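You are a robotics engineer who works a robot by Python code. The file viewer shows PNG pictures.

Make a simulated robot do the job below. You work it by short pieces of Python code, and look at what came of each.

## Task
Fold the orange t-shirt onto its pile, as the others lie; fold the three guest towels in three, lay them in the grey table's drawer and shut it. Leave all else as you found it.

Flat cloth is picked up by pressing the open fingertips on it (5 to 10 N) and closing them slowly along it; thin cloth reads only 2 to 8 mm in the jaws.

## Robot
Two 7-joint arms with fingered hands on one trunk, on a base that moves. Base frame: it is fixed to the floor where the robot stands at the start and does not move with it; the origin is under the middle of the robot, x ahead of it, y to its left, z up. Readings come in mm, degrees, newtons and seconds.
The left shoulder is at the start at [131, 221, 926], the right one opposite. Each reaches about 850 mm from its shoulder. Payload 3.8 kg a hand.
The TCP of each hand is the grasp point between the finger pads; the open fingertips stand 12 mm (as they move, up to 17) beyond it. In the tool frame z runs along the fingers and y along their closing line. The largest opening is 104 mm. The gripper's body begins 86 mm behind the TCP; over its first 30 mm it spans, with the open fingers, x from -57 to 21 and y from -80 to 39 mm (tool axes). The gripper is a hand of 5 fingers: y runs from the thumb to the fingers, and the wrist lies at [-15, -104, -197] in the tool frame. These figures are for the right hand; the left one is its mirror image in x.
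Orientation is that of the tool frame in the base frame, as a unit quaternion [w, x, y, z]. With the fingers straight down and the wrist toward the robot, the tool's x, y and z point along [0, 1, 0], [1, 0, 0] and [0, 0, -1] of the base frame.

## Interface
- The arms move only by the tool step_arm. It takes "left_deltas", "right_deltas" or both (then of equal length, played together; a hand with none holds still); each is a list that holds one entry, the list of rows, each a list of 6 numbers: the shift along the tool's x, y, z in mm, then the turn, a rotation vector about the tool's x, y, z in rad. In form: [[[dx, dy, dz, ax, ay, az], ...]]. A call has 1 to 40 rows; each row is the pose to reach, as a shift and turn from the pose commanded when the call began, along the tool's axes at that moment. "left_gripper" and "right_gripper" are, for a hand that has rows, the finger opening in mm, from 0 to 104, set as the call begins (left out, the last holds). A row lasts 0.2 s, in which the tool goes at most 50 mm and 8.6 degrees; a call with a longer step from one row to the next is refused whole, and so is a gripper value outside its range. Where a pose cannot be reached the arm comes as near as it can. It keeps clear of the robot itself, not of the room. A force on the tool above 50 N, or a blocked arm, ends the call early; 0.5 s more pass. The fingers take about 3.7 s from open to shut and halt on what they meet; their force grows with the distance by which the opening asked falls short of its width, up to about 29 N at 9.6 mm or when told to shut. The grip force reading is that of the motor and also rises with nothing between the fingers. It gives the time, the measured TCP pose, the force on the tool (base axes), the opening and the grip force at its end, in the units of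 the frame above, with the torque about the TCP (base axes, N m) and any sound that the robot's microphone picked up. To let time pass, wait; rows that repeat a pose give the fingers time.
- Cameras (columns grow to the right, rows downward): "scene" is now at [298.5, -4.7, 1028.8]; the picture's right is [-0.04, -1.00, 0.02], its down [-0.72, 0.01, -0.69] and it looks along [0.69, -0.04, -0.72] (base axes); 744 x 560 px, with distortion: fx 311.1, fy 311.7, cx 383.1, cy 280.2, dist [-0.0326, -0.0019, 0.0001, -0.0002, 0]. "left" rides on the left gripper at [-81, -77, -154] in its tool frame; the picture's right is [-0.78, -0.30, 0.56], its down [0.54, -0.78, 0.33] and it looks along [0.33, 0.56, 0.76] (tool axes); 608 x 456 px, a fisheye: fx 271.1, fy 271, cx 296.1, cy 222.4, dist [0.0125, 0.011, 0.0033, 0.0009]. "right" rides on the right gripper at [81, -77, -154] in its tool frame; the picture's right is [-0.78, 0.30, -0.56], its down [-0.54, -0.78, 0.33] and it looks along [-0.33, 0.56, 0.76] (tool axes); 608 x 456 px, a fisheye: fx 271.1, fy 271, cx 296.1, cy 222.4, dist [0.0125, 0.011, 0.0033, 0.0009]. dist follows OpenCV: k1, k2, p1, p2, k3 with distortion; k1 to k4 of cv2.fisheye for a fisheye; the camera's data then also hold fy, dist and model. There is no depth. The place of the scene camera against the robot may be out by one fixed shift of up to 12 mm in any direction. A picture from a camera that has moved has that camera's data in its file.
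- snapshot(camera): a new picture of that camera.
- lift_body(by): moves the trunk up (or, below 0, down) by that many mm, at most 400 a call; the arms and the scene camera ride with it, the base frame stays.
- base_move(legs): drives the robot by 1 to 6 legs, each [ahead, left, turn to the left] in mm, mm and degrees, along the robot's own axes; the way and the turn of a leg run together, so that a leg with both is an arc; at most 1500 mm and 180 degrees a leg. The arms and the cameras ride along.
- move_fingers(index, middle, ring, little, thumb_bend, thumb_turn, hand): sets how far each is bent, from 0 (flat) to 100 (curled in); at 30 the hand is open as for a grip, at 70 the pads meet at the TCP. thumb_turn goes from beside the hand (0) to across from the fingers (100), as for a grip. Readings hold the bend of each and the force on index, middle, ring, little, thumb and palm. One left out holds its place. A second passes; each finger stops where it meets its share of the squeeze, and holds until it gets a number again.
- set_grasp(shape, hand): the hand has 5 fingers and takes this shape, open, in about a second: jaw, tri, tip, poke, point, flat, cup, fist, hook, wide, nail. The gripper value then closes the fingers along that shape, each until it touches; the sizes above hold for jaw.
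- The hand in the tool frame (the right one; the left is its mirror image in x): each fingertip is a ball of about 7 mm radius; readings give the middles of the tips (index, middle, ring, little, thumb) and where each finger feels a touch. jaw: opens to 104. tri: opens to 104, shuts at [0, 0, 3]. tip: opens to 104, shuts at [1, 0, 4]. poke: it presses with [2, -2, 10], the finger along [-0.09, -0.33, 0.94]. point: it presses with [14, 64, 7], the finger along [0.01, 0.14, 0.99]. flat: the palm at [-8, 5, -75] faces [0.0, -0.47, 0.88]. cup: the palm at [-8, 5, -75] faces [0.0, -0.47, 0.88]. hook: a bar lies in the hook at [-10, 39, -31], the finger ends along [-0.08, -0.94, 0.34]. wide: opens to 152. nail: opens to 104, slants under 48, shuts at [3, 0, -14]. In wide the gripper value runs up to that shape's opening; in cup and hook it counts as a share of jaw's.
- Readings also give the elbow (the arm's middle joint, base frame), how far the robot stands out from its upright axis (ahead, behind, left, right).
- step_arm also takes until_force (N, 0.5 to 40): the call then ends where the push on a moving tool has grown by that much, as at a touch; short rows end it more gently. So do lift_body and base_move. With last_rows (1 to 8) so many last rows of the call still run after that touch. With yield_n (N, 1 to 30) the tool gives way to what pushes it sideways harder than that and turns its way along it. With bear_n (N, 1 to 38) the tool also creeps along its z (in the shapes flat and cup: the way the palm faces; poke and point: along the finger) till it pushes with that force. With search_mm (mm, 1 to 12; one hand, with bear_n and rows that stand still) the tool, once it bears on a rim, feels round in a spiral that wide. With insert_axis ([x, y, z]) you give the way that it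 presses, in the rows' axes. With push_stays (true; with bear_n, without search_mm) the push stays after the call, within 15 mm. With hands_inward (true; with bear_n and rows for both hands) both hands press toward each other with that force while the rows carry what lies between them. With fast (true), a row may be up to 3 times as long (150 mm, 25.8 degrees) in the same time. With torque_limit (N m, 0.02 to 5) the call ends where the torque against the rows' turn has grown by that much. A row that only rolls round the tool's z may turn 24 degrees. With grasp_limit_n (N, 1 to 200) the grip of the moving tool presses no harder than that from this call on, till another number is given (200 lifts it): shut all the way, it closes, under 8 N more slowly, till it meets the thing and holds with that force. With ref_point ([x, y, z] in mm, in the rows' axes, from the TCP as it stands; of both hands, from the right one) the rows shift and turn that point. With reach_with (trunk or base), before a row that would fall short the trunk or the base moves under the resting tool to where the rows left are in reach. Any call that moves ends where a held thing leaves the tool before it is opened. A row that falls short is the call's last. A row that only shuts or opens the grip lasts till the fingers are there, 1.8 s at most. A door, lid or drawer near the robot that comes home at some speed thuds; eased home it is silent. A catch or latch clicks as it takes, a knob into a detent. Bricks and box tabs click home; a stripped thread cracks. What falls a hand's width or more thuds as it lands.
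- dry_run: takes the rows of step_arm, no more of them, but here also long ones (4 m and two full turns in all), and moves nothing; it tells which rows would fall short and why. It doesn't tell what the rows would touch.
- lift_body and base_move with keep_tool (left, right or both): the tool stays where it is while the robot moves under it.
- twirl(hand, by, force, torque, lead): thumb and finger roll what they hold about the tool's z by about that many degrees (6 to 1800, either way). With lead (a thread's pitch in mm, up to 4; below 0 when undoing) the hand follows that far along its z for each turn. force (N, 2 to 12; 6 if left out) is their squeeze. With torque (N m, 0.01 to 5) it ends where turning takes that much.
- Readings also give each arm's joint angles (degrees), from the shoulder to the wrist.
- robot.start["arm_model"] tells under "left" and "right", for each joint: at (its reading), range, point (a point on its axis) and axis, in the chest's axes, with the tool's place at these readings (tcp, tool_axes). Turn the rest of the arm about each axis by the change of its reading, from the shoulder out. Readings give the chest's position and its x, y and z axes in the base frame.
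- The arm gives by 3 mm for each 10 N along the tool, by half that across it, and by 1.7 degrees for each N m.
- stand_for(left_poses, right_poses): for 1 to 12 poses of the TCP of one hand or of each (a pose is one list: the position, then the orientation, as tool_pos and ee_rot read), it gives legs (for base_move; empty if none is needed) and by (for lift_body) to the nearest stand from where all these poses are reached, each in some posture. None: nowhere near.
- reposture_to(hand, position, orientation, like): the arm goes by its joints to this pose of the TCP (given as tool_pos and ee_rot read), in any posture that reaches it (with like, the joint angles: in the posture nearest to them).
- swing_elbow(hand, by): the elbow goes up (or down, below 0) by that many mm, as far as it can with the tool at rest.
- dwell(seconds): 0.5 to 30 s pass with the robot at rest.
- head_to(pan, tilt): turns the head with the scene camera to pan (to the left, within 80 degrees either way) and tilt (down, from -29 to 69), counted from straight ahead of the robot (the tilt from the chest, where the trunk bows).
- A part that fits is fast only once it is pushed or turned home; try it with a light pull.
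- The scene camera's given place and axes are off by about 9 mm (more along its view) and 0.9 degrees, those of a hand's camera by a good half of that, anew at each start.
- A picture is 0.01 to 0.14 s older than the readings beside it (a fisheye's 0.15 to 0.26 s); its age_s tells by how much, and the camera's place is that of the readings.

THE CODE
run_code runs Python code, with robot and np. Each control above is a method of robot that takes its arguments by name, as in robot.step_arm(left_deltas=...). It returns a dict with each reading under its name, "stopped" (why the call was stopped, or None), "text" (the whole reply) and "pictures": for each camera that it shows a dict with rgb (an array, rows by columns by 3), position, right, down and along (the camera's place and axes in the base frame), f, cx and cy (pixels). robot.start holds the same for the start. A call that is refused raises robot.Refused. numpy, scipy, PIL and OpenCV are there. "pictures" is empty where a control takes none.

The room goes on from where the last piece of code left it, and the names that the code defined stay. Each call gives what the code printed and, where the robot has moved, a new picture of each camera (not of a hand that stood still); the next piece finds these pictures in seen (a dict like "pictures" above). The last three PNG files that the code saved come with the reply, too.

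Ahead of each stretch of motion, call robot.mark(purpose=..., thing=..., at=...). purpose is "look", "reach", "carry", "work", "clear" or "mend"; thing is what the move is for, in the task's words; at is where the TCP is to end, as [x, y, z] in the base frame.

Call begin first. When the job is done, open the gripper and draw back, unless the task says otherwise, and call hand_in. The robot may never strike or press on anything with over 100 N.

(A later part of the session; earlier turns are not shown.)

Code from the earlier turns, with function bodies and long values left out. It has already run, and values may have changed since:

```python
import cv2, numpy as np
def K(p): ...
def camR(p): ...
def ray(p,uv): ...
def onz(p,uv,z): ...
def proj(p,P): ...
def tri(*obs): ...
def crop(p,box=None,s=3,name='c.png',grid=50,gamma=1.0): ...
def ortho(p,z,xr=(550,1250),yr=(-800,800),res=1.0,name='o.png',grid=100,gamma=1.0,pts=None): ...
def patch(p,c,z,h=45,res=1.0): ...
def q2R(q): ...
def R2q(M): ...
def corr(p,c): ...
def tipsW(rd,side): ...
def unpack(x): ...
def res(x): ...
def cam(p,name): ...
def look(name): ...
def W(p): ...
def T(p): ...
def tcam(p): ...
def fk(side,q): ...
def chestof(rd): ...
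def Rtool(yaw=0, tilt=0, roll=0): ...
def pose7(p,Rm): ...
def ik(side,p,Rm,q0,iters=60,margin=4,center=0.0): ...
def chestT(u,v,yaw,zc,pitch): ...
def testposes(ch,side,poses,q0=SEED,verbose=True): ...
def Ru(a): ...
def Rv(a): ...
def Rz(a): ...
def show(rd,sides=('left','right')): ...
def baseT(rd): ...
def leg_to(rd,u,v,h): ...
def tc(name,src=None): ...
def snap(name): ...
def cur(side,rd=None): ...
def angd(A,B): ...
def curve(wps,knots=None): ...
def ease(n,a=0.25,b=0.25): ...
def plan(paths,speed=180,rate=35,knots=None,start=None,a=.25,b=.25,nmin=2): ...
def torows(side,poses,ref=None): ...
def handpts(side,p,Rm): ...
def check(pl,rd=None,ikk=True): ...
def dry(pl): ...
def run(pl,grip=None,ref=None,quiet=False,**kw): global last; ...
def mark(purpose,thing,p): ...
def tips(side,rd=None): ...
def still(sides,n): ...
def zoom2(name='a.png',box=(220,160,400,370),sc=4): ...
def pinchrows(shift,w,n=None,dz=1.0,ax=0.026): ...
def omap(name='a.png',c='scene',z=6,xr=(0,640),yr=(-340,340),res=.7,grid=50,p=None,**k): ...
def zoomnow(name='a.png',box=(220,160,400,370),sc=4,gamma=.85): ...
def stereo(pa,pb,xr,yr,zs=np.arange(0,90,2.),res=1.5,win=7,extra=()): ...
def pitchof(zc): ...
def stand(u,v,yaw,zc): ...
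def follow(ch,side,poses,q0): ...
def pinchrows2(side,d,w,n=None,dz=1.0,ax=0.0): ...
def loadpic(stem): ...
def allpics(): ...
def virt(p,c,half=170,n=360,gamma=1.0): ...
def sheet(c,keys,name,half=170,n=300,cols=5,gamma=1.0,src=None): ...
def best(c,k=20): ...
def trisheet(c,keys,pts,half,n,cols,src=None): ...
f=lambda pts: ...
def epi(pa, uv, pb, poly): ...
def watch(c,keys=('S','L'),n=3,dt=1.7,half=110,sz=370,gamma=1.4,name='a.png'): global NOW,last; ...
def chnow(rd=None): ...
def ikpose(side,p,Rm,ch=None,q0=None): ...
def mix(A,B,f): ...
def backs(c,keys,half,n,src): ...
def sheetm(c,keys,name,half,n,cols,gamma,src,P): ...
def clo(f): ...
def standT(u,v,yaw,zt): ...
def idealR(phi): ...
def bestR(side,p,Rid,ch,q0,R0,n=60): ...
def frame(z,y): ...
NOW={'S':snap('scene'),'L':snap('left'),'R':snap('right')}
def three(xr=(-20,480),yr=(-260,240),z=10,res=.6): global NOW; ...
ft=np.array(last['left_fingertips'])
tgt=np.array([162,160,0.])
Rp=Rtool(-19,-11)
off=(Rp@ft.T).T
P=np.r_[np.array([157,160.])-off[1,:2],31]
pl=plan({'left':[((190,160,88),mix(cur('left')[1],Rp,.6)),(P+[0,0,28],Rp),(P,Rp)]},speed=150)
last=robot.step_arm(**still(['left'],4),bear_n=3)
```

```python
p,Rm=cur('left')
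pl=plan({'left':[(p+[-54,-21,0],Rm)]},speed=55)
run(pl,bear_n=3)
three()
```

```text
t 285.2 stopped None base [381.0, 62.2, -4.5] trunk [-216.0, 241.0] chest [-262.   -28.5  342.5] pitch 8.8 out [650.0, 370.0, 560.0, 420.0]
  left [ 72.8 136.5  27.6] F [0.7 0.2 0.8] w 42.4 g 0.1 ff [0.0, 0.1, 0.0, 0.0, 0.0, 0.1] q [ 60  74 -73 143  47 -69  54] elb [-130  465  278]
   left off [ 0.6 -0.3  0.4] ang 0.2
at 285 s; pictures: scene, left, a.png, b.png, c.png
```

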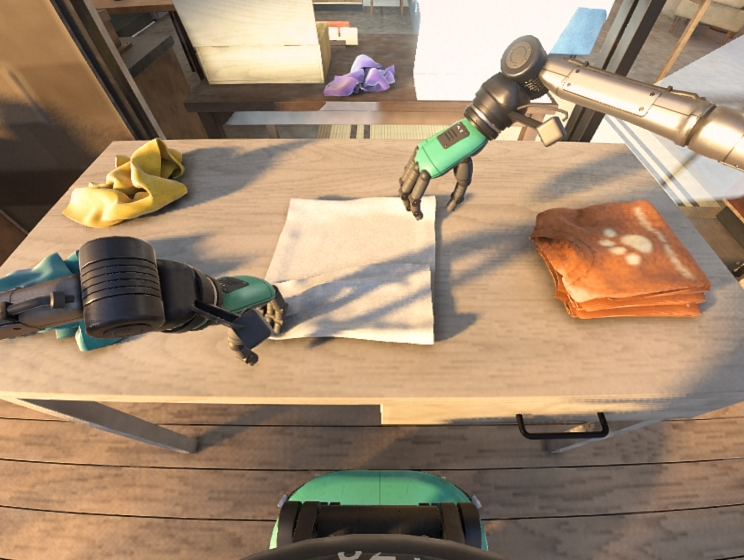

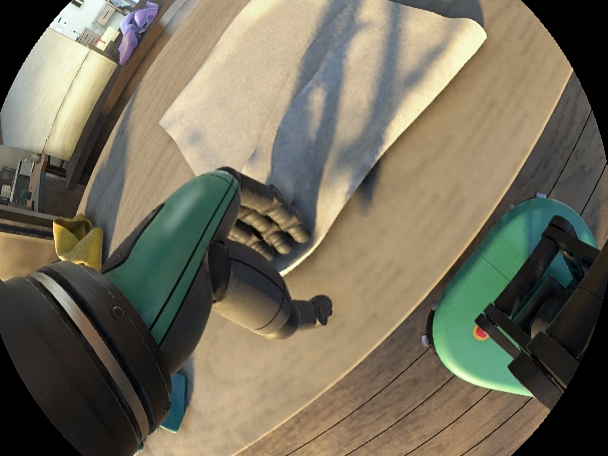

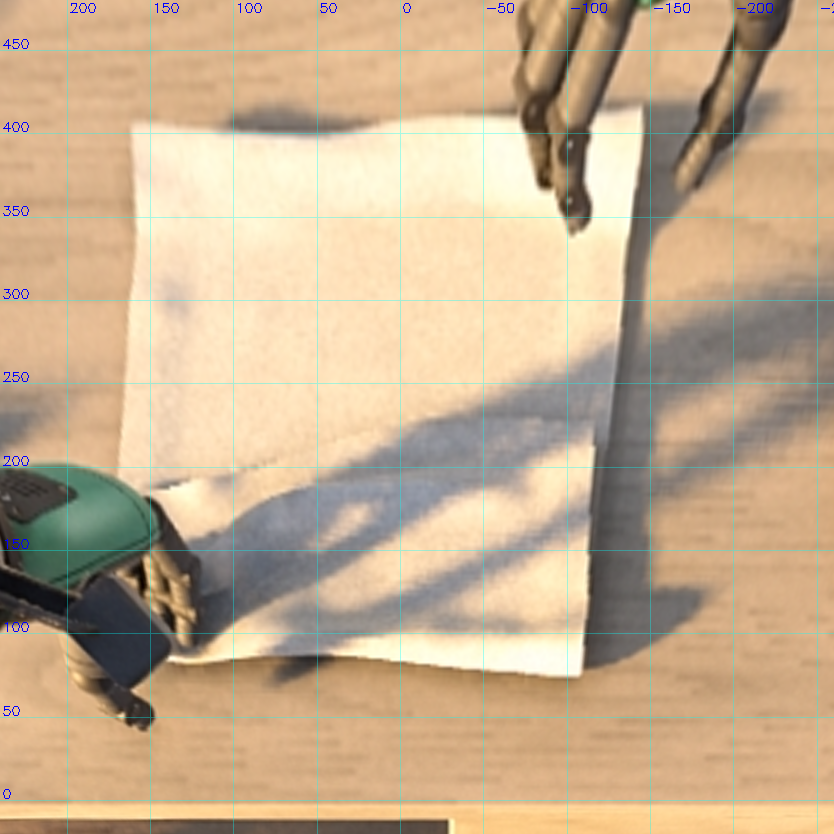

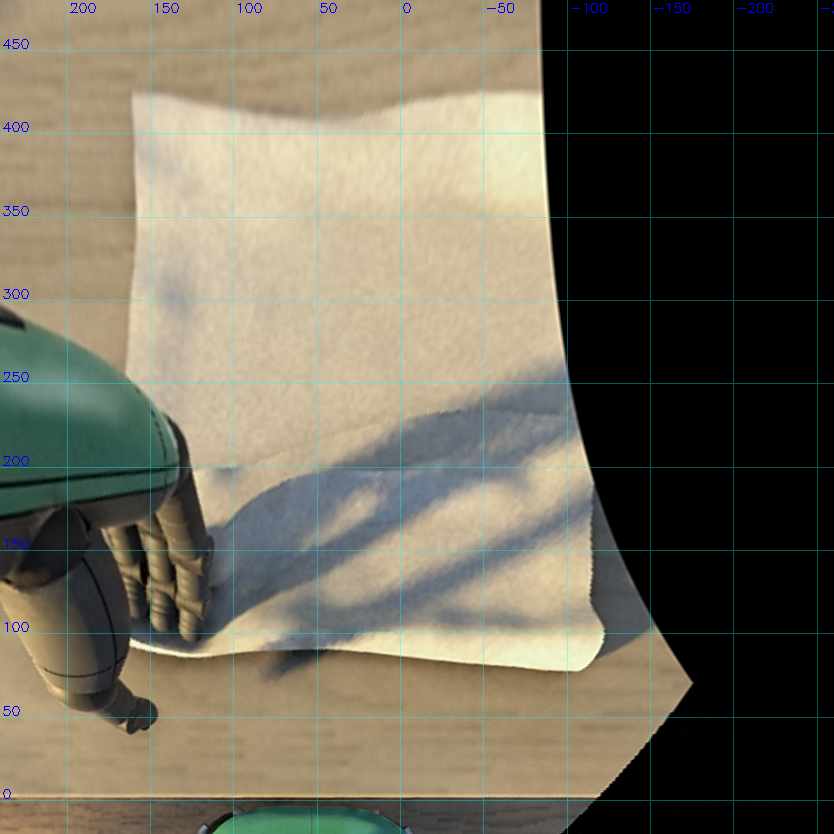

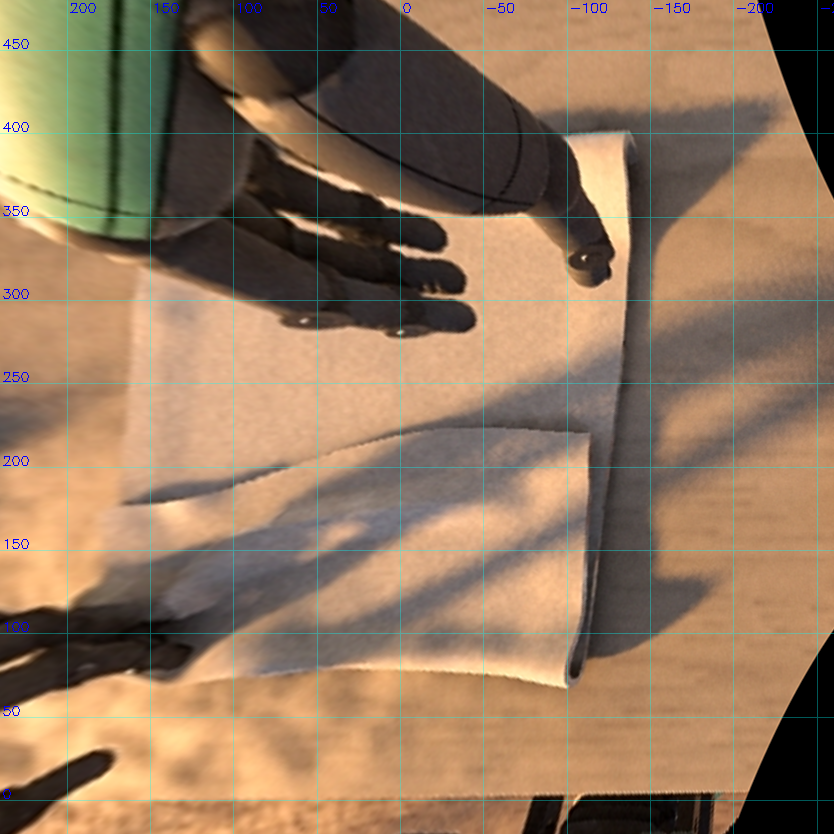

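```python
p,Rm=cur('left')
Rs_=Rtool(-8,0)
pl=plan({'left':[(p+[6,0,32],Rm),((134,140,68),Rs_)]},speed=110,nmin=6)
check(pl)
mark('mend','white guest towel (spread the ruck in the flap)',(134,140,22))
run(pl,grip={'left':60})
three(xr=(30,290),yr=(-20,240),z=12,res=.35)
print(tips('left'))
```

```text
left rows 7 body zmin 73 ikerr 5 elbow zmin 278 qend [ 63  73 -69 141  40 -72  65]
t 287.3 stopped None base [381.0, 62.2, -4.5] trunk [-216.0, 241.0] chest [-262.   -28.5  342.5] pitch 8.8 out [650.0, 370.0, 560.0, 420.0]
  left [134.4 140.5  67.8] F [-0.2  0.2 -0.5] w 59.9 g 0.0 ff [0.0, 0.0, 0.0, 0.1, 0.0, 0.0] q [ 62  73 -68 141  40 -71  65] elb [-120  462  277]
   left off [ 0.4  0.5 -0.2] ang 0.2
[[170.4 129.5  63.7]
 [174.  145.8  63.3]
 [174.9 162.7  68. ]
 [179.9 177.   79.7]
 [ 95.7 146.1  65.2]]
at 287 s; pictures: scene, left, a.png, b.png, c.png
```

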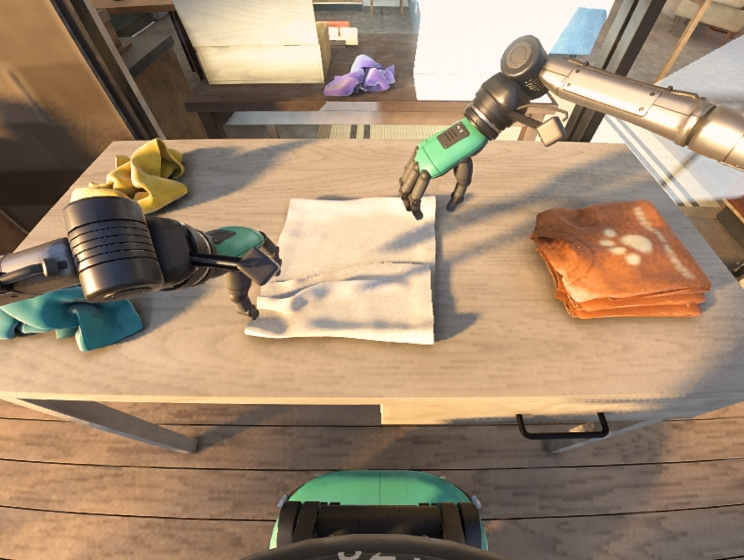

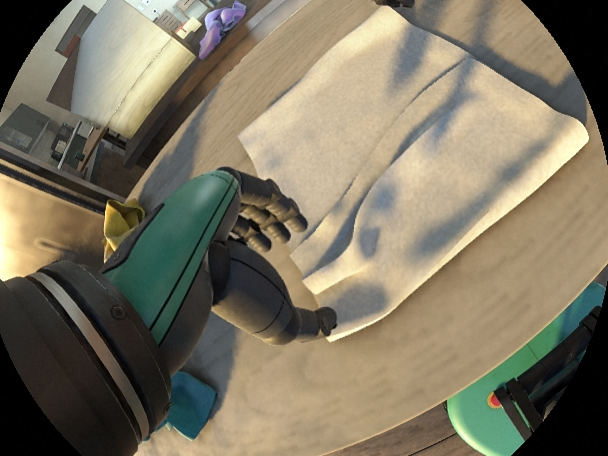

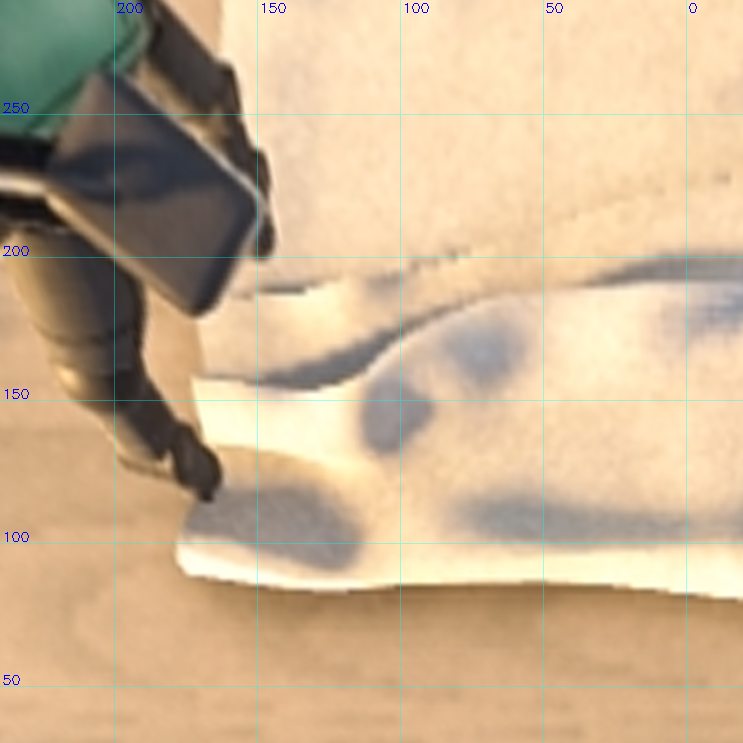

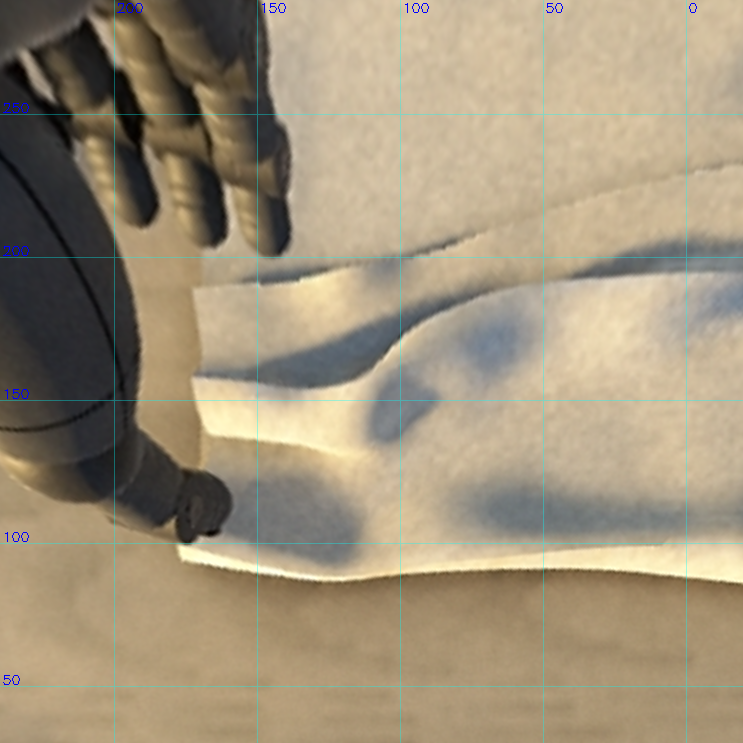

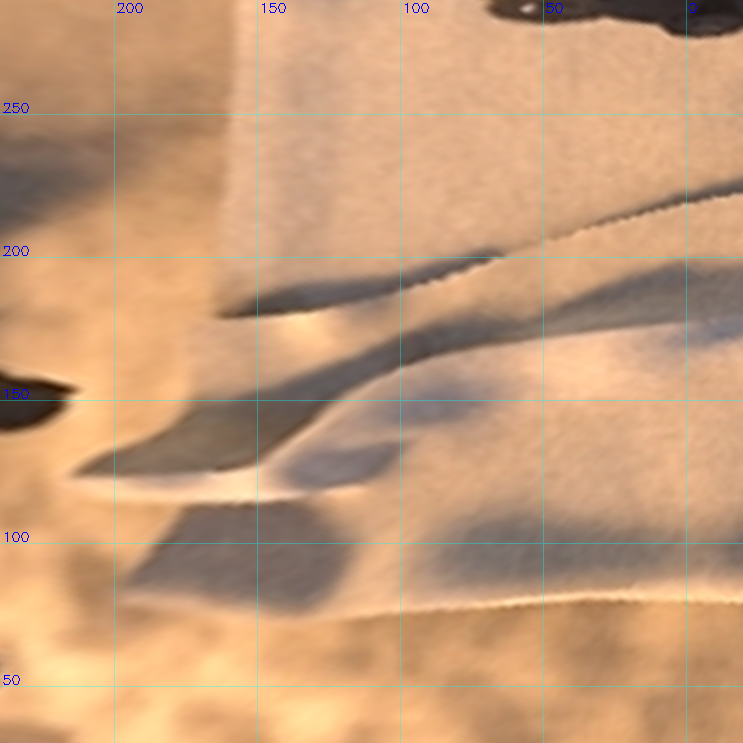

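```python
p,Rm=cur('left')
run(plan({'left':[((135,140,24),Rm)]},speed=110),quiet=True)
last=robot.step_arm(**still(['left'],4),bear_n=5);show(last,['left'])
print(tips('left'))
rows=pinchrows2('left',Rm[:,1]*22,44,n=9,dz=0)
last=robot.step_arm(left_deltas=[rows],left_gripper=104,bear_n=5);show(last,['left'])
print(tips('left'))
three(xr=(30,330),yr=(-160,240),z=12,res=.5)
```

```text
t 289.3 stopped None base [381.0, 62.2, -4.5] trunk [-216.0, 241.0] chest [-262.5  -28.6  342.6] pitch 8.8 out [650.0, 370.0, 550.0, 420.0]
  left [134.5 139.1  21.2] F [-0.8 -0.1  4.7] w 59.7 g 0.1 ff [0.0, 0.0, 0.0, 0.0, 0.1, 0.1] q [ 56  71 -72 138  30 -67  67] elb [-121  458  260]
[[170.5 128.   17.3]
 [173.  144.9  16.9]
 [175.  161.2  21.6]
 [179.9 175.5  33.3]
 [ 95.8 144.7  18.4]]
t 291.6 stopped None base [381.0, 62.2, -4.5] trunk [-216.0, 241.0] chest [-262.7  -28.8  342.6] pitch 8.8 out [650.0, 370.0, 550.0, 420.0]
  left [156.1 136.1  19.3] F [-1.  -0.9  5.4] w 96.0 g 0.0 ff [0.0, 0.0, 0.0, 0.0, 0.0, 0.0] q [ 57  68 -71 134  31 -67  65] elb [-110  450  253]
[[212.2 122.4  17.2]
 [215.4 138.9  15.3]
 [219.6 154.9  19.8]
 [217.8 169.7  38.2]
 [ 97.3 144.1  16.2]]
at 292 s; pictures: scene, left, a.png, b.png, c.png
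```

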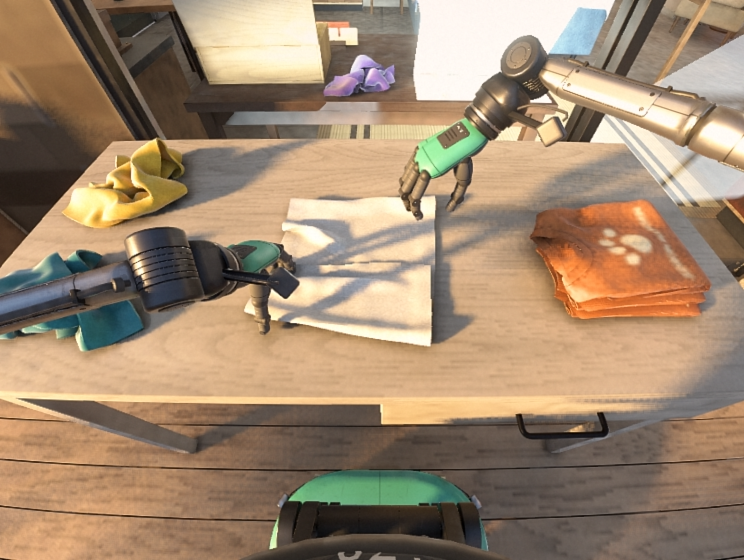

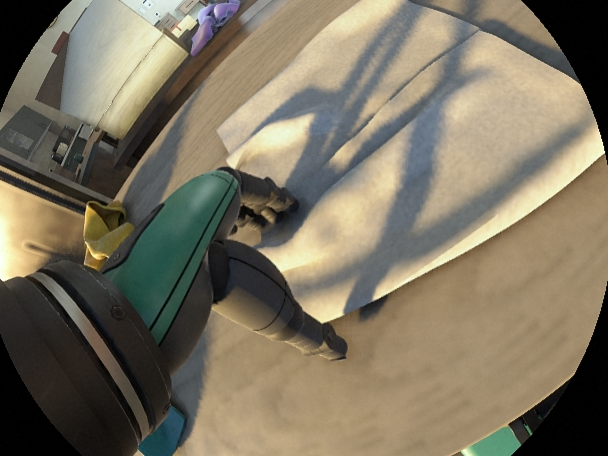

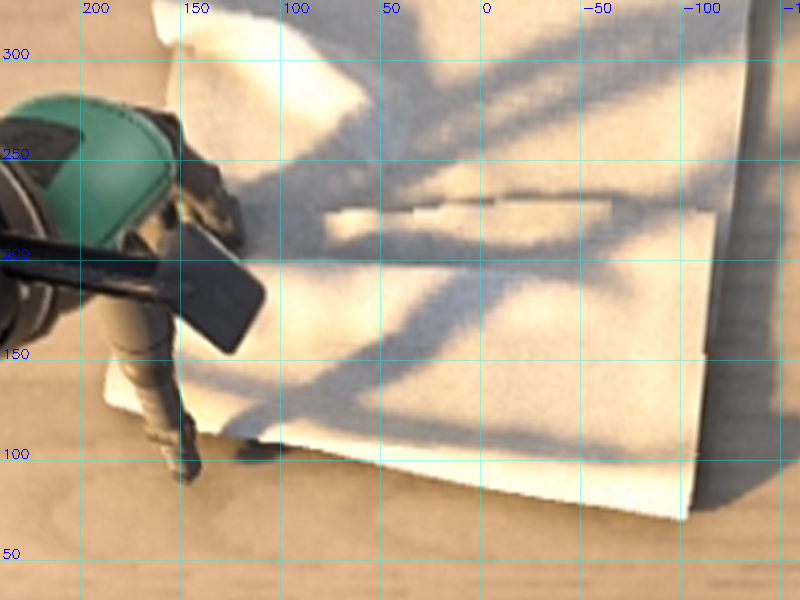

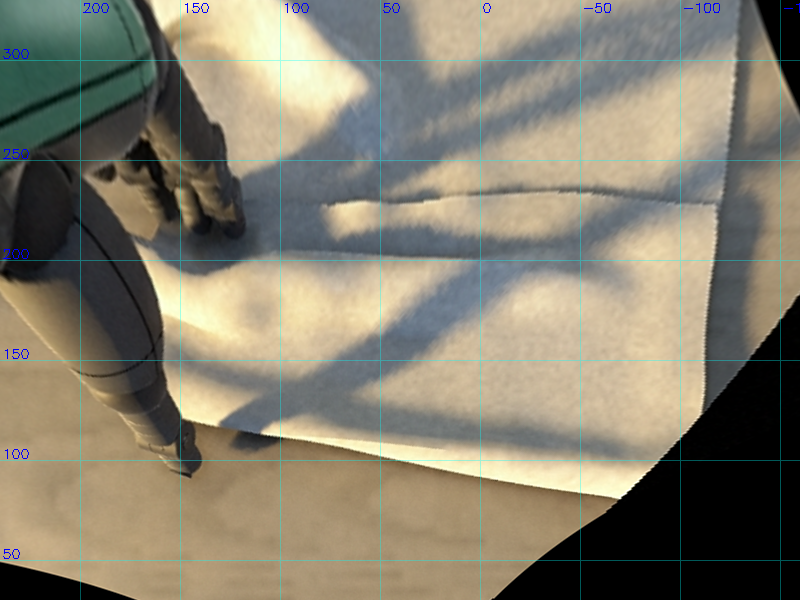

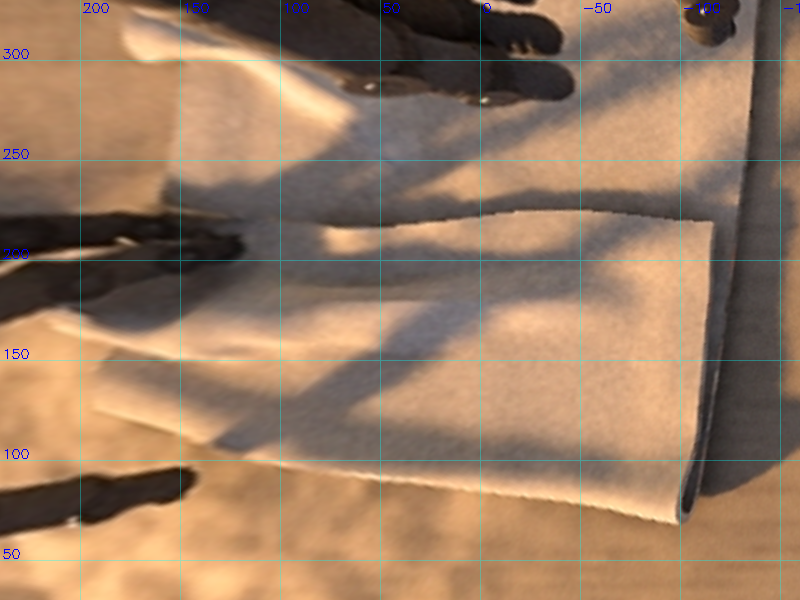

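```python
pL,RL=cur('left');pR,RR=cur('right')
RLp=Rtool(-14,9);RRp=Rtool(8,9)
GL=np.array([121,153,40.]);GR=np.array([78,-72,40.])
print(ikpose('left',GL-[0,0,22],RLp),ikpose('right',GR-[0,0,22],RRp,q0=[60,70,-70,135,50,-66,45]))
pl=plan({'left':[(pL+[0,0,40],RL),((130,148,68),mix(RL,RLp,.7)),(GL,RLp)],'right':[((215,-110,95),mix(RR,RRp,.3)),((110,-80,80),mix(RR,RRp,.85)),(GR,RRp)]},speed=160,rate=42,knots=[0,1,2.4,3.4])
check(pl);dry(pl)
```

```text
(np.float64(8.785781854102186), array([ 45.8,  80.1, -69.2, 141. ,  16.9, -52.4,  68.8]), array([-162.8,  474.1,  281.2])) (np.float64(4.655680044186355e-13), array([ 46.5,  43.3, -78.9, 140.8,   0.6, -90.8,  75.9]), array([ -81.4, -431.2,  156.3]))
left rows 20 body zmin 71 ikerr 10 elbow zmin 253 qend [ 50  82 -69 143  22 -54  67]
right rows 20 body zmin 79 ikerr 5 elbow zmin 274 qend [  86   42 -108  143   17  -89  100]
left hand would fall short: row 14, 15, 16, 17, 18, 19 (row 14: joint 4 at its end (1 is at the shoulder); short by 4.0 mm and 1.0 degrees; the last pose is in reach with the trunk moved by 50.0 mm; with reach_with the robot looks for a place from which the rows are in reach)
left fingertips at the last pose, as now bent (base frame): [[842.0, 190.0, 842.0], [850.0, 205.0, 841.0], [857.0, 221.0, 845.0], [856.0, 237.0, 864.0], [736.0, 230.0, 826.0]]
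right fingertips at the last pose, as now bent (base frame): [[762.0, -1.0, 840.0], [763.0, -18.0, 840.0], [764.0, -34.0, 844.0], [765.0, -49.0, 857.0], [706.0, -11.0, 832.0]]
at 292 s; pictures: scene
```

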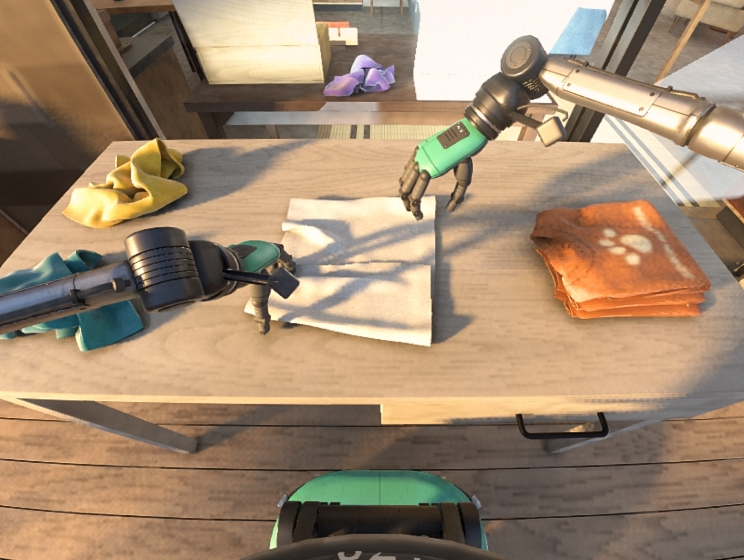

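```python
pl=plan({'left':[(pL+[2,0,35],RL),((186,153,66),RLp)],'right':[((235,-105,85),mix(RR,RRp,.4)),((143,-72,66),RRp)]},speed=160,rate=42,knots=[0,1,2.5])
check(pl)
mark('mend','white guest towel (take the fold by both ends)',GR)
run(pl,grip={'left':34,'right':34})
last=robot.base_move(legs=[[-65,0,0]]);show(last,['left','right']);print(baseT(last))
three(xr=(20,330),yr=(-170,240),z=10,res=.5)
print(tips('left'),tips('right'))
```

```text
left rows 15 body zmin 71 ikerr 0 elbow zmin 253 qend [ 59  75 -68 135  34 -56  59]
right rows 15 body zmin 105 ikerr 0 elbow zmin 301 qend [  92   43 -103  135   27  -81   93]
t 295.6 stopped None base [381.0, 62.2, -4.5] trunk [-216.0, 241.0] chest [-262.5  -28.3  343.3] pitch 8.8 out [520.0, 370.0, 560.0, 450.0]
  left [186.6 154.1  62.8] F [-0.3  0.1 -0.3] w 35.1 g 0.1 ff [0.0, 0.0, 0.0, 0.0, 0.0, 0.0] q [ 59  74 -67 134  35 -57  58] elb [-130  465  278]
  right [144.2 -70.7  66.5] F [-0.1 -0.1  0. ] w 34.0 g 0.1 ff [0.1, 0.0, 0.1, 0.0, 0.0, 0.0] q [  92   42 -103  135   28  -81   94] elb [   6 -429  303]
   left off [ 0.6  1.1 -3.2] ang 1.1
   right off [1.2 1.3 0.5] ang 0.4
t 297.2 stopped None base [316.5, 60.1, -4.7] trunk [-215.0, 241.0] chest [-328.2  -27.9  343. ] pitch 8.8 out [520.0, 360.0, 560.0, 450.0]
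  left [120.8 153.8  62.3] F [-0.1  0.2 -0.3] w 35.1 g 0.1 ff [0.0, 0.0, 0.1, 0.1, 0.0, 0.0] q [ 58  74 -67 134  34 -56  58] elb [-196  465  278]
  right [ 77.7 -70.8  65.6] F [-0.1 -0.1 -0.1] w 34.0 g 0.0 ff [0.0, 0.0, 0.0, 0.0, 0.0, 0.0] q [  92   42 -103  135   28  -81   93] elb [ -63 -428  303]
[-341.9  -30.4   -0.8]
[[143.3 142.2  61.8]
 [146.7 158.6  61.4]
 [150.4 175.2  66.1]
 [155.  189.1  78.6]
 [ 97.7 159.6  55. ]] [[ 101.   -61.8   65. ]
 [ 103.7  -78.5   65.6]
 [ 105.7  -93.9   69.6]
 [ 108.3 -109.4   82.4]
 [  53.   -74.3   59.1]]
at 297 s; pictures: scene, right, left, a.png, b.png, c.png
```

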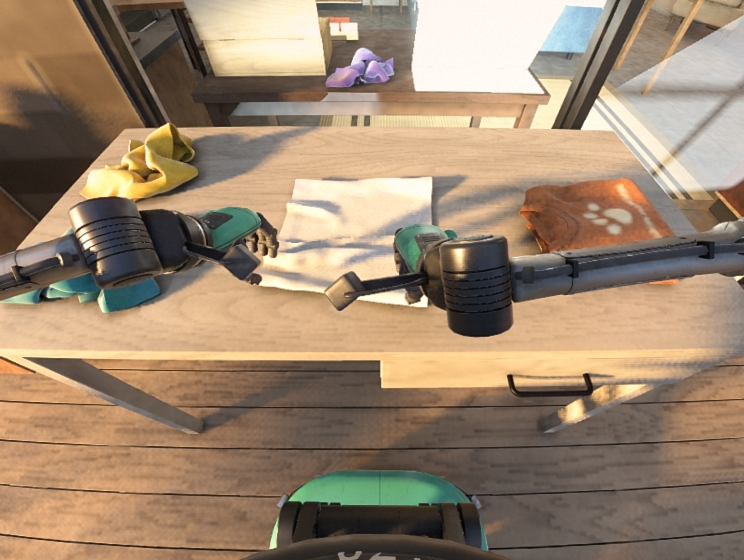

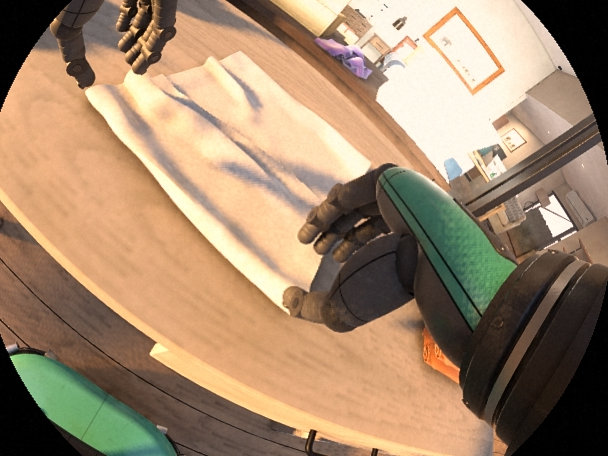

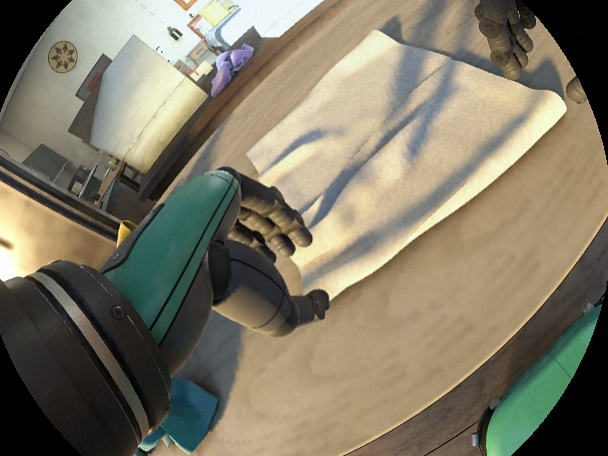

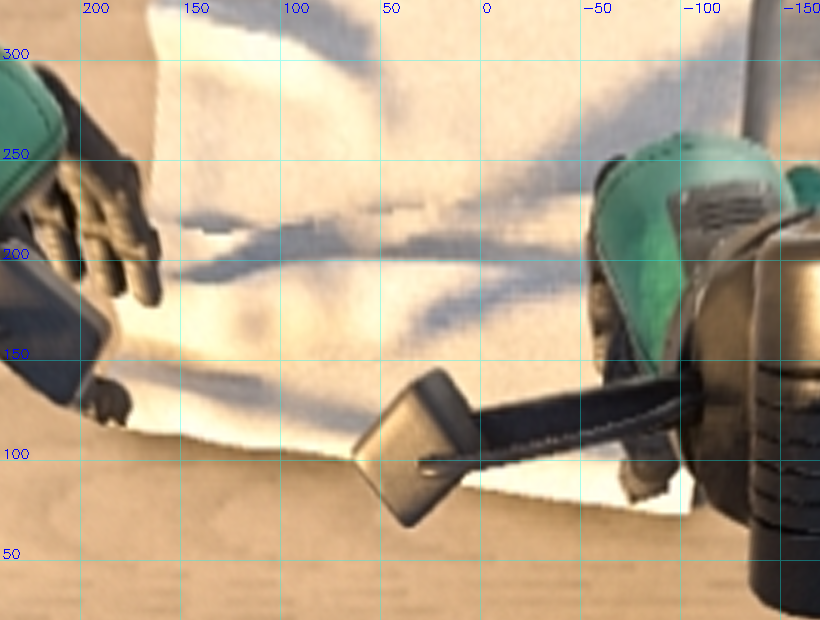

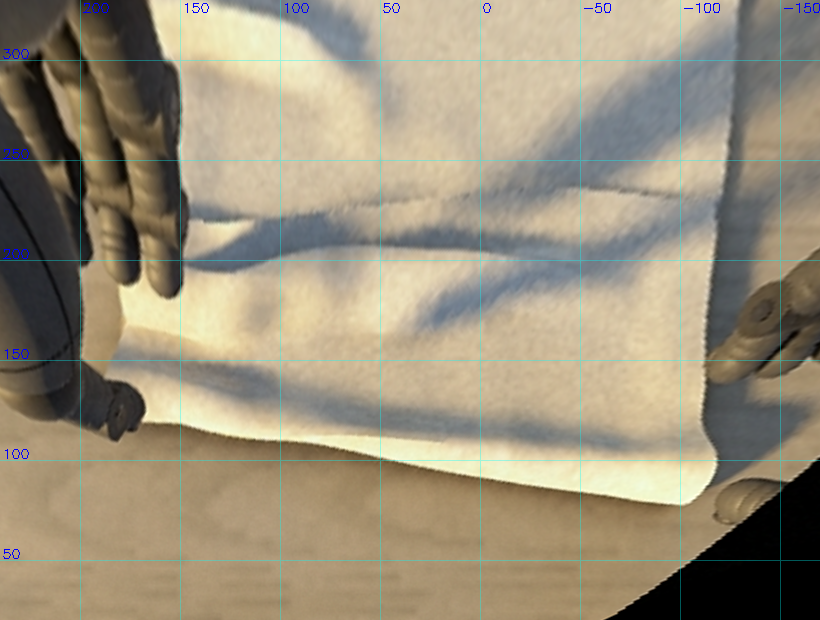

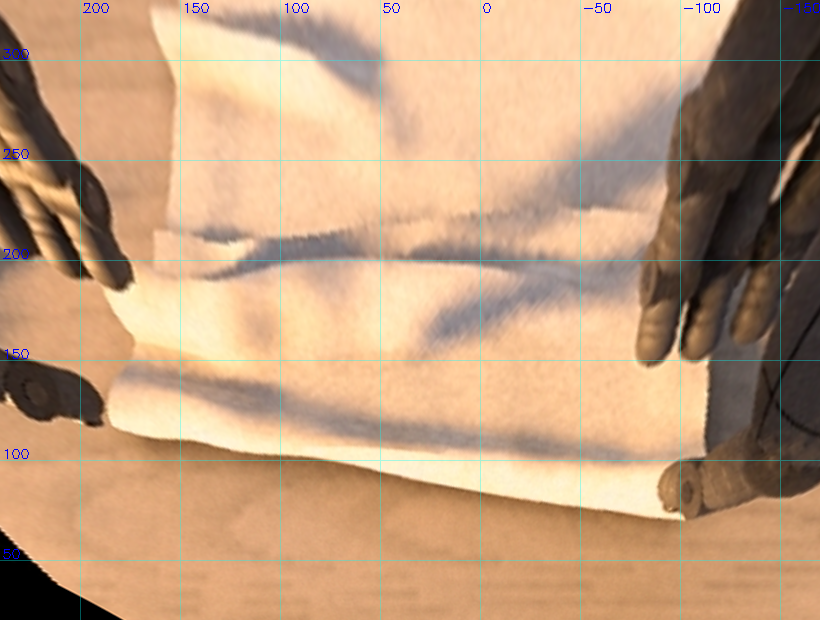

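```python
pL,RL=cur('left');pR,RR=cur('right')
run(plan({'left':[((119,152,21),RL)],'right':[((79,-72,21),RR)]},speed=120),quiet=True)
last=robot.step_arm(**still(['left','right'],4),bear_n=5);show(last,['left','right'])
print(tips('left')[:,2],tips('right')[:,2])
last=robot.step_arm(left_deltas=[pinchrows2('left',RL[:,1]*[1,1,0]*11,34,dz=0)],right_deltas=[pinchrows2('right',RR[:,1]*[1,1,0]*11,34,dz=0)],left_gripper=0,right_gripper=0,bear_n=5);show(last,['left','right'])
zoomnow('a.png')
```

```text
t 299.9 stopped None base [316.7, 60.1, -4.7] trunk [-215.0, 241.0] chest [-329.6  -28.2  343.2] pitch 8.7 out [520.0, 360.0, 560.0, 450.0]
  left [119.5 152.5  19. ] F [-0.6  0.5  3.1] w 35.0 g 0.1 ff [0.0, 0.1, 0.0, 0.1, 1.2, 0.0] q [ 53  72 -70 131  25 -53  61] elb [-194  461  261]
  right [ 79.2 -71.8  15.4] F [-0.9 -0.7  5.2] w 34.0 g 0.0 ff [0.0, 0.0, 0.0, 0.1, 4.3, 0.1] q [  86   41 -107  130   19  -78   95] elb [ -65 -424  276]
[18.6 18.3 22.9 35.5 11.6] [14.8 15.4 19.3 32.1  9.3]
t 302.2 stopped None base [316.7, 60.1, -4.7] trunk [-215.0, 241.0] chest [-329.6  -28.2  343.1] pitch 8.7 out [510.0, 360.0, 560.0, 450.0]
  left [131.1 148.9  20.3] F [ 0.9 -1.4  5.6] w 0.0 g 29.5 ff [0.1, 0.0, 0.0, 0.0, 0.1, 0.0] q [ 54  70 -69 129  27 -53  60] elb [-186  456  256]
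  right [ 90.  -69.8  16.1] F [-0.8  1.   4.5] w 0.0 g 28.7 ff [0.0, 0.0, 0.1, 0.1, 0.1, 0.0] q [  86   41 -106  128   20  -76   94] elb [ -63 -421  276]
at 302 s; pictures: scene, right, left, a.png
```

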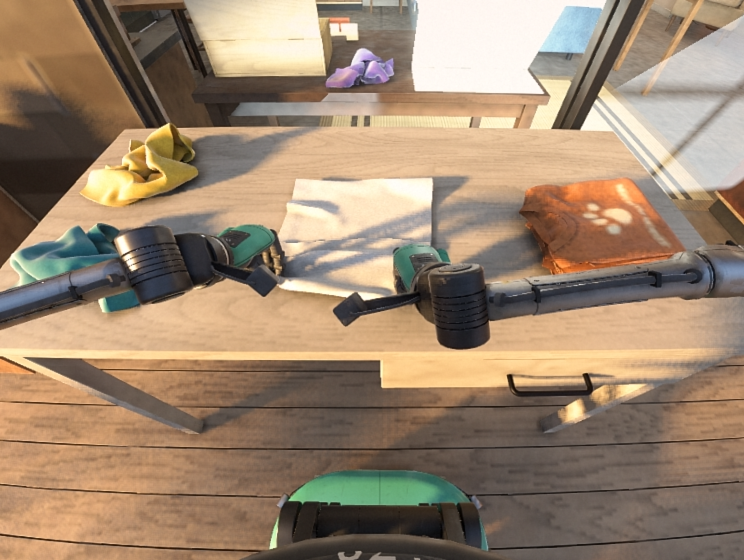

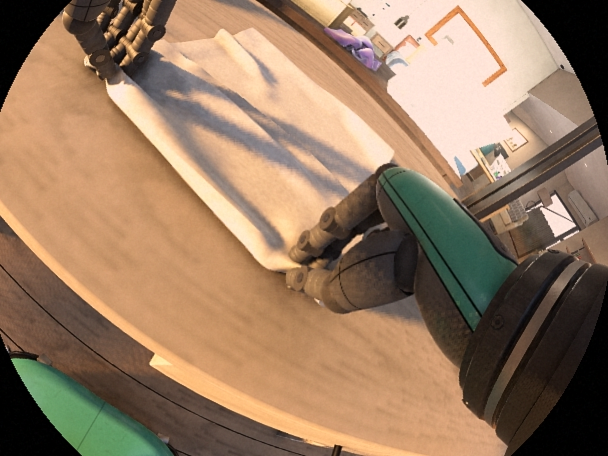

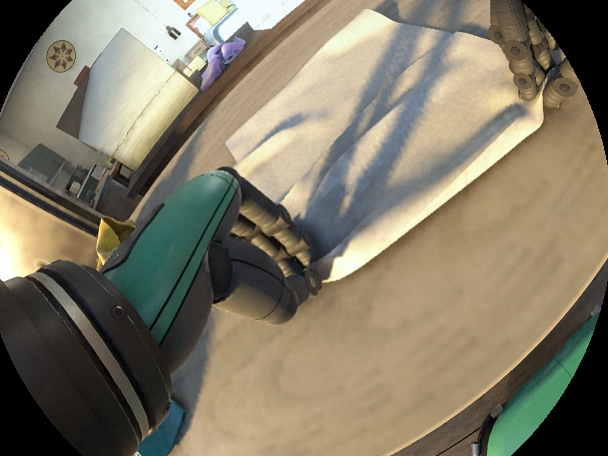

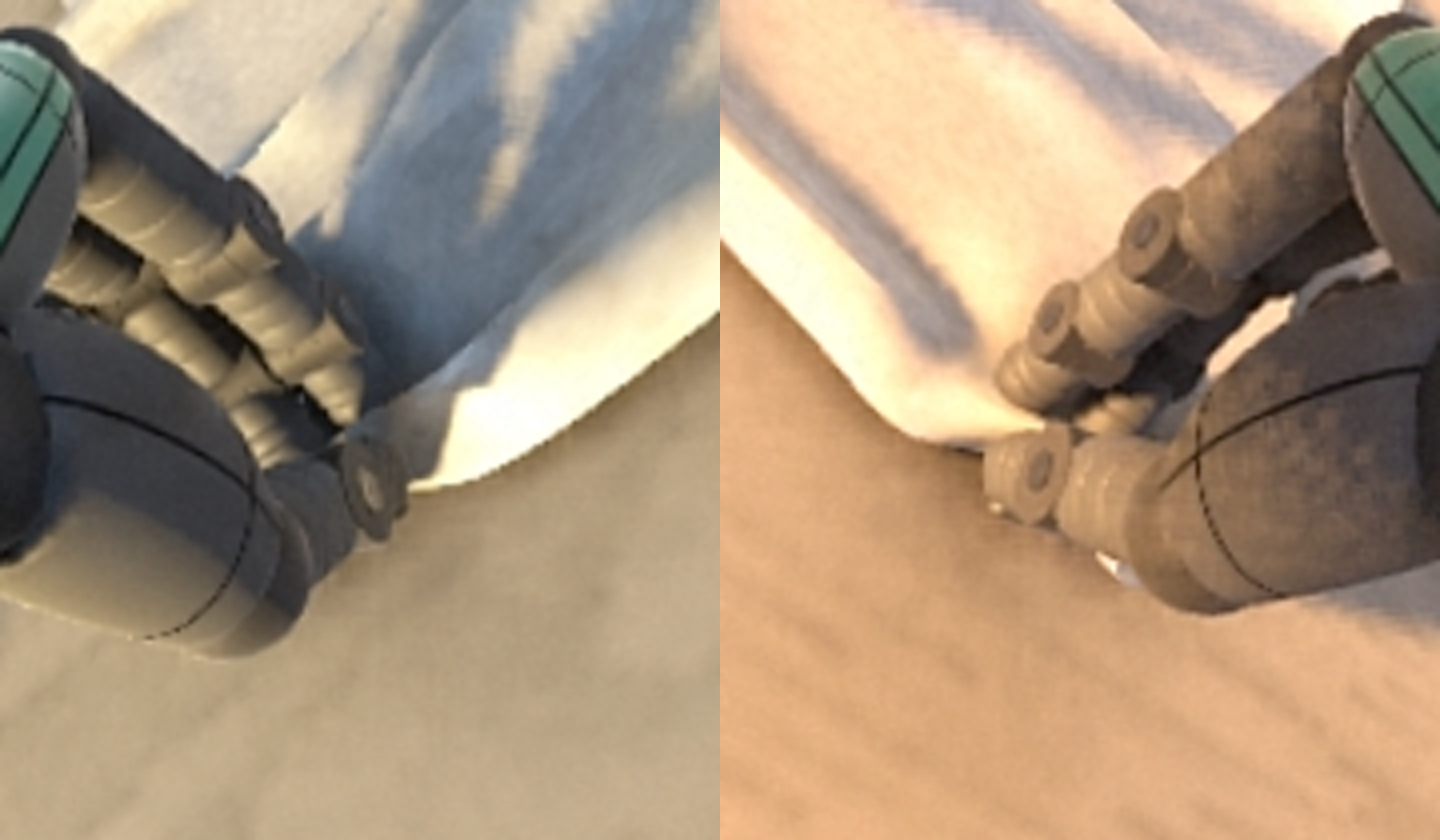

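```python
pL,RL=cur('left');pR,RR=cur('right')
RLt=Rtool(-8,0);RRt=Rtool(4,0)
pl=plan({'left':[((150,148,85),mix(RL,RLt,.4)),((232,146,162),RLt)],'right':[((122,-71,85),mix(RR,RRt,.4)),((224,-75,162),RRt)]},speed=140,knots=[0,1,2.4])
check(pl)
mark('mend','white guest towel (let the flap hang straight)',(224,-75,162))
run(pl)
NOW={'S':snap('scene'),'L':snap('left'),'R':snap('right')}
sheet((230,35,80),['S','L','R'],'a.png',half=210,n=600,cols=3,gamma=1.2,src=NOW)
```

```text
left rows 11 body zmin 65 ikerr 0 elbow zmin 258 qend [ 77  52 -61 107  56 -78  42]
right rows 11 body zmin 61 ikerr 0 elbow zmin 279 qend [101  33 -90 101  59 -75  67]
t 305.0 stopped None base [316.7, 60.1, -4.7] trunk [-215.0, 241.0] chest [-328.8  -27.9  342.7] pitch 8.8 out [620.0, 360.0, 510.0, 420.0]
  left [232.4 146.5 159.1] F [-0.1 -0.2 -0.4] w 0.0 g 29.2 ff [0.0, 0.0, 0.0, 0.0, 0.0, 0.0] q [ 76  51 -60 107  55 -78  42] elb [-92 402 274]
  right [225.1 -74.7 159.1] F [-0.4  0.3 -0.3] w 0.0 g 28.6 ff [0.0, 0.0, 0.0, 0.0, 0.1, 0.1] q [101  33 -89 101  59 -75  67] elb [ -33 -387  347]
   left off [ 0.4  0.5 -2.9] ang 0.2
   right off [ 1.1  0.3 -2.9] ang 0.2
at 306 s; pictures: scene, right, left, a.png
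```

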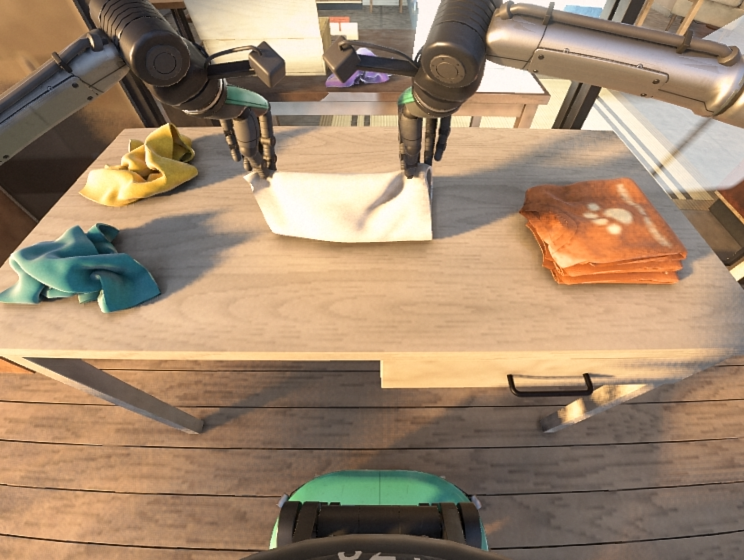

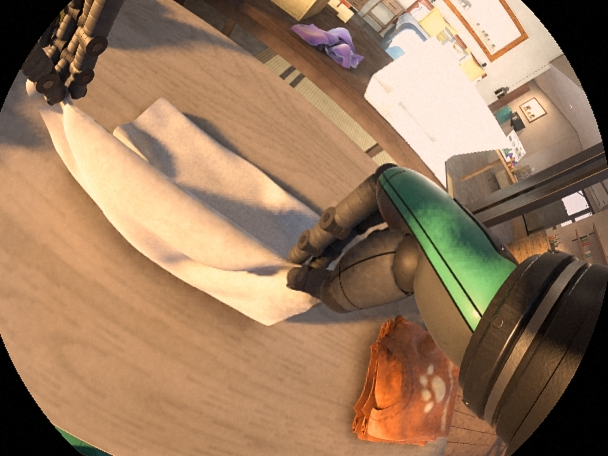

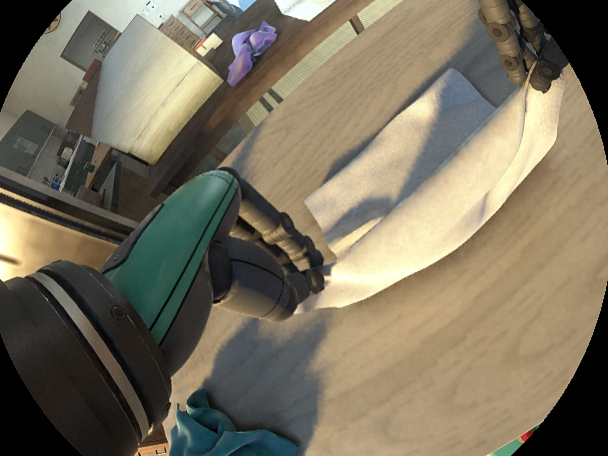

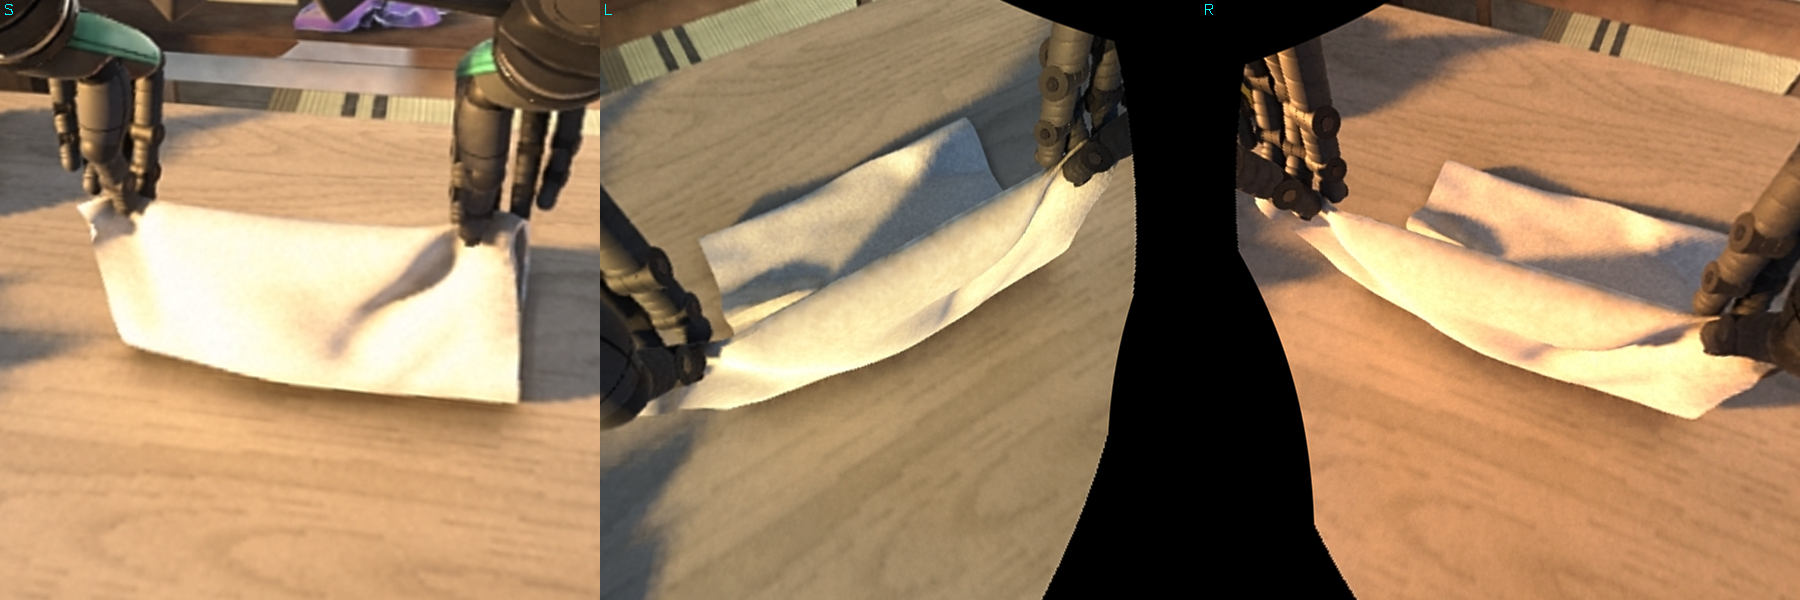

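```python
pL,RL=cur('left');pR,RR=cur('right')
RLe=Rtool(-10,12);RRe=Rtool(4,12)
pl=plan({'left':[((160,141,102),mix(RL,RLe,.45)),((110,137,48),mix(RL,RLe,.9)),((97,136,22),RLe)],'right':[((151,-82,102),mix(RR,RRe,.45)),((100,-86,46),mix(RR,RRe,.9)),((87,-87,19),RRe)]},speed=120,knots=[0,92,166,200])
check(pl)
mark('mend','white guest towel (lay the fold back flat)',(87,-87,19))
run(pl)
three(xr=(20,460),yr=(-200,240),z=10,res=.55)
```

```text
left rows 12 body zmin 57 ikerr 0 elbow zmin 252 qend [ 49  71 -70 137  13 -59  72]
right rows 12 body zmin 54 ikerr 0 elbow zmin 274 qend [  85   43 -107  131   15  -80   98]
t 308.6 stopped None base [316.7, 60.1, -4.7] trunk [-215.0, 241.0] chest [-329.7  -27.9  343.5] pitch 8.7 out [470.0, 360.0, 560.0, 460.0]
  left [ 96.5 135.   24. ] F [-0.   0.4  2.7] w 0.0 g 29.0 ff [0.0, 0.1, 0.1, 0.0, 0.1, 0.1] q [ 49  71 -69 137  13 -60  72] elb [-198  458  252]
  right [ 87.1 -87.5  21.8] F [-0.  -0.8  5.6] w 0.0 g 28.6 ff [0.0, 0.1, 0.1, 0.0, 0.1, 0.0] q [  85   43 -107  132   15  -81   98] elb [ -71 -430  274]
   left off [-0.5 -1.   2. ] ang 0.2
   right off [ 0.1 -0.5  2.8] ang 0.4
at 309 s; pictures: scene, right, left, a.png, b.png, c.png
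```

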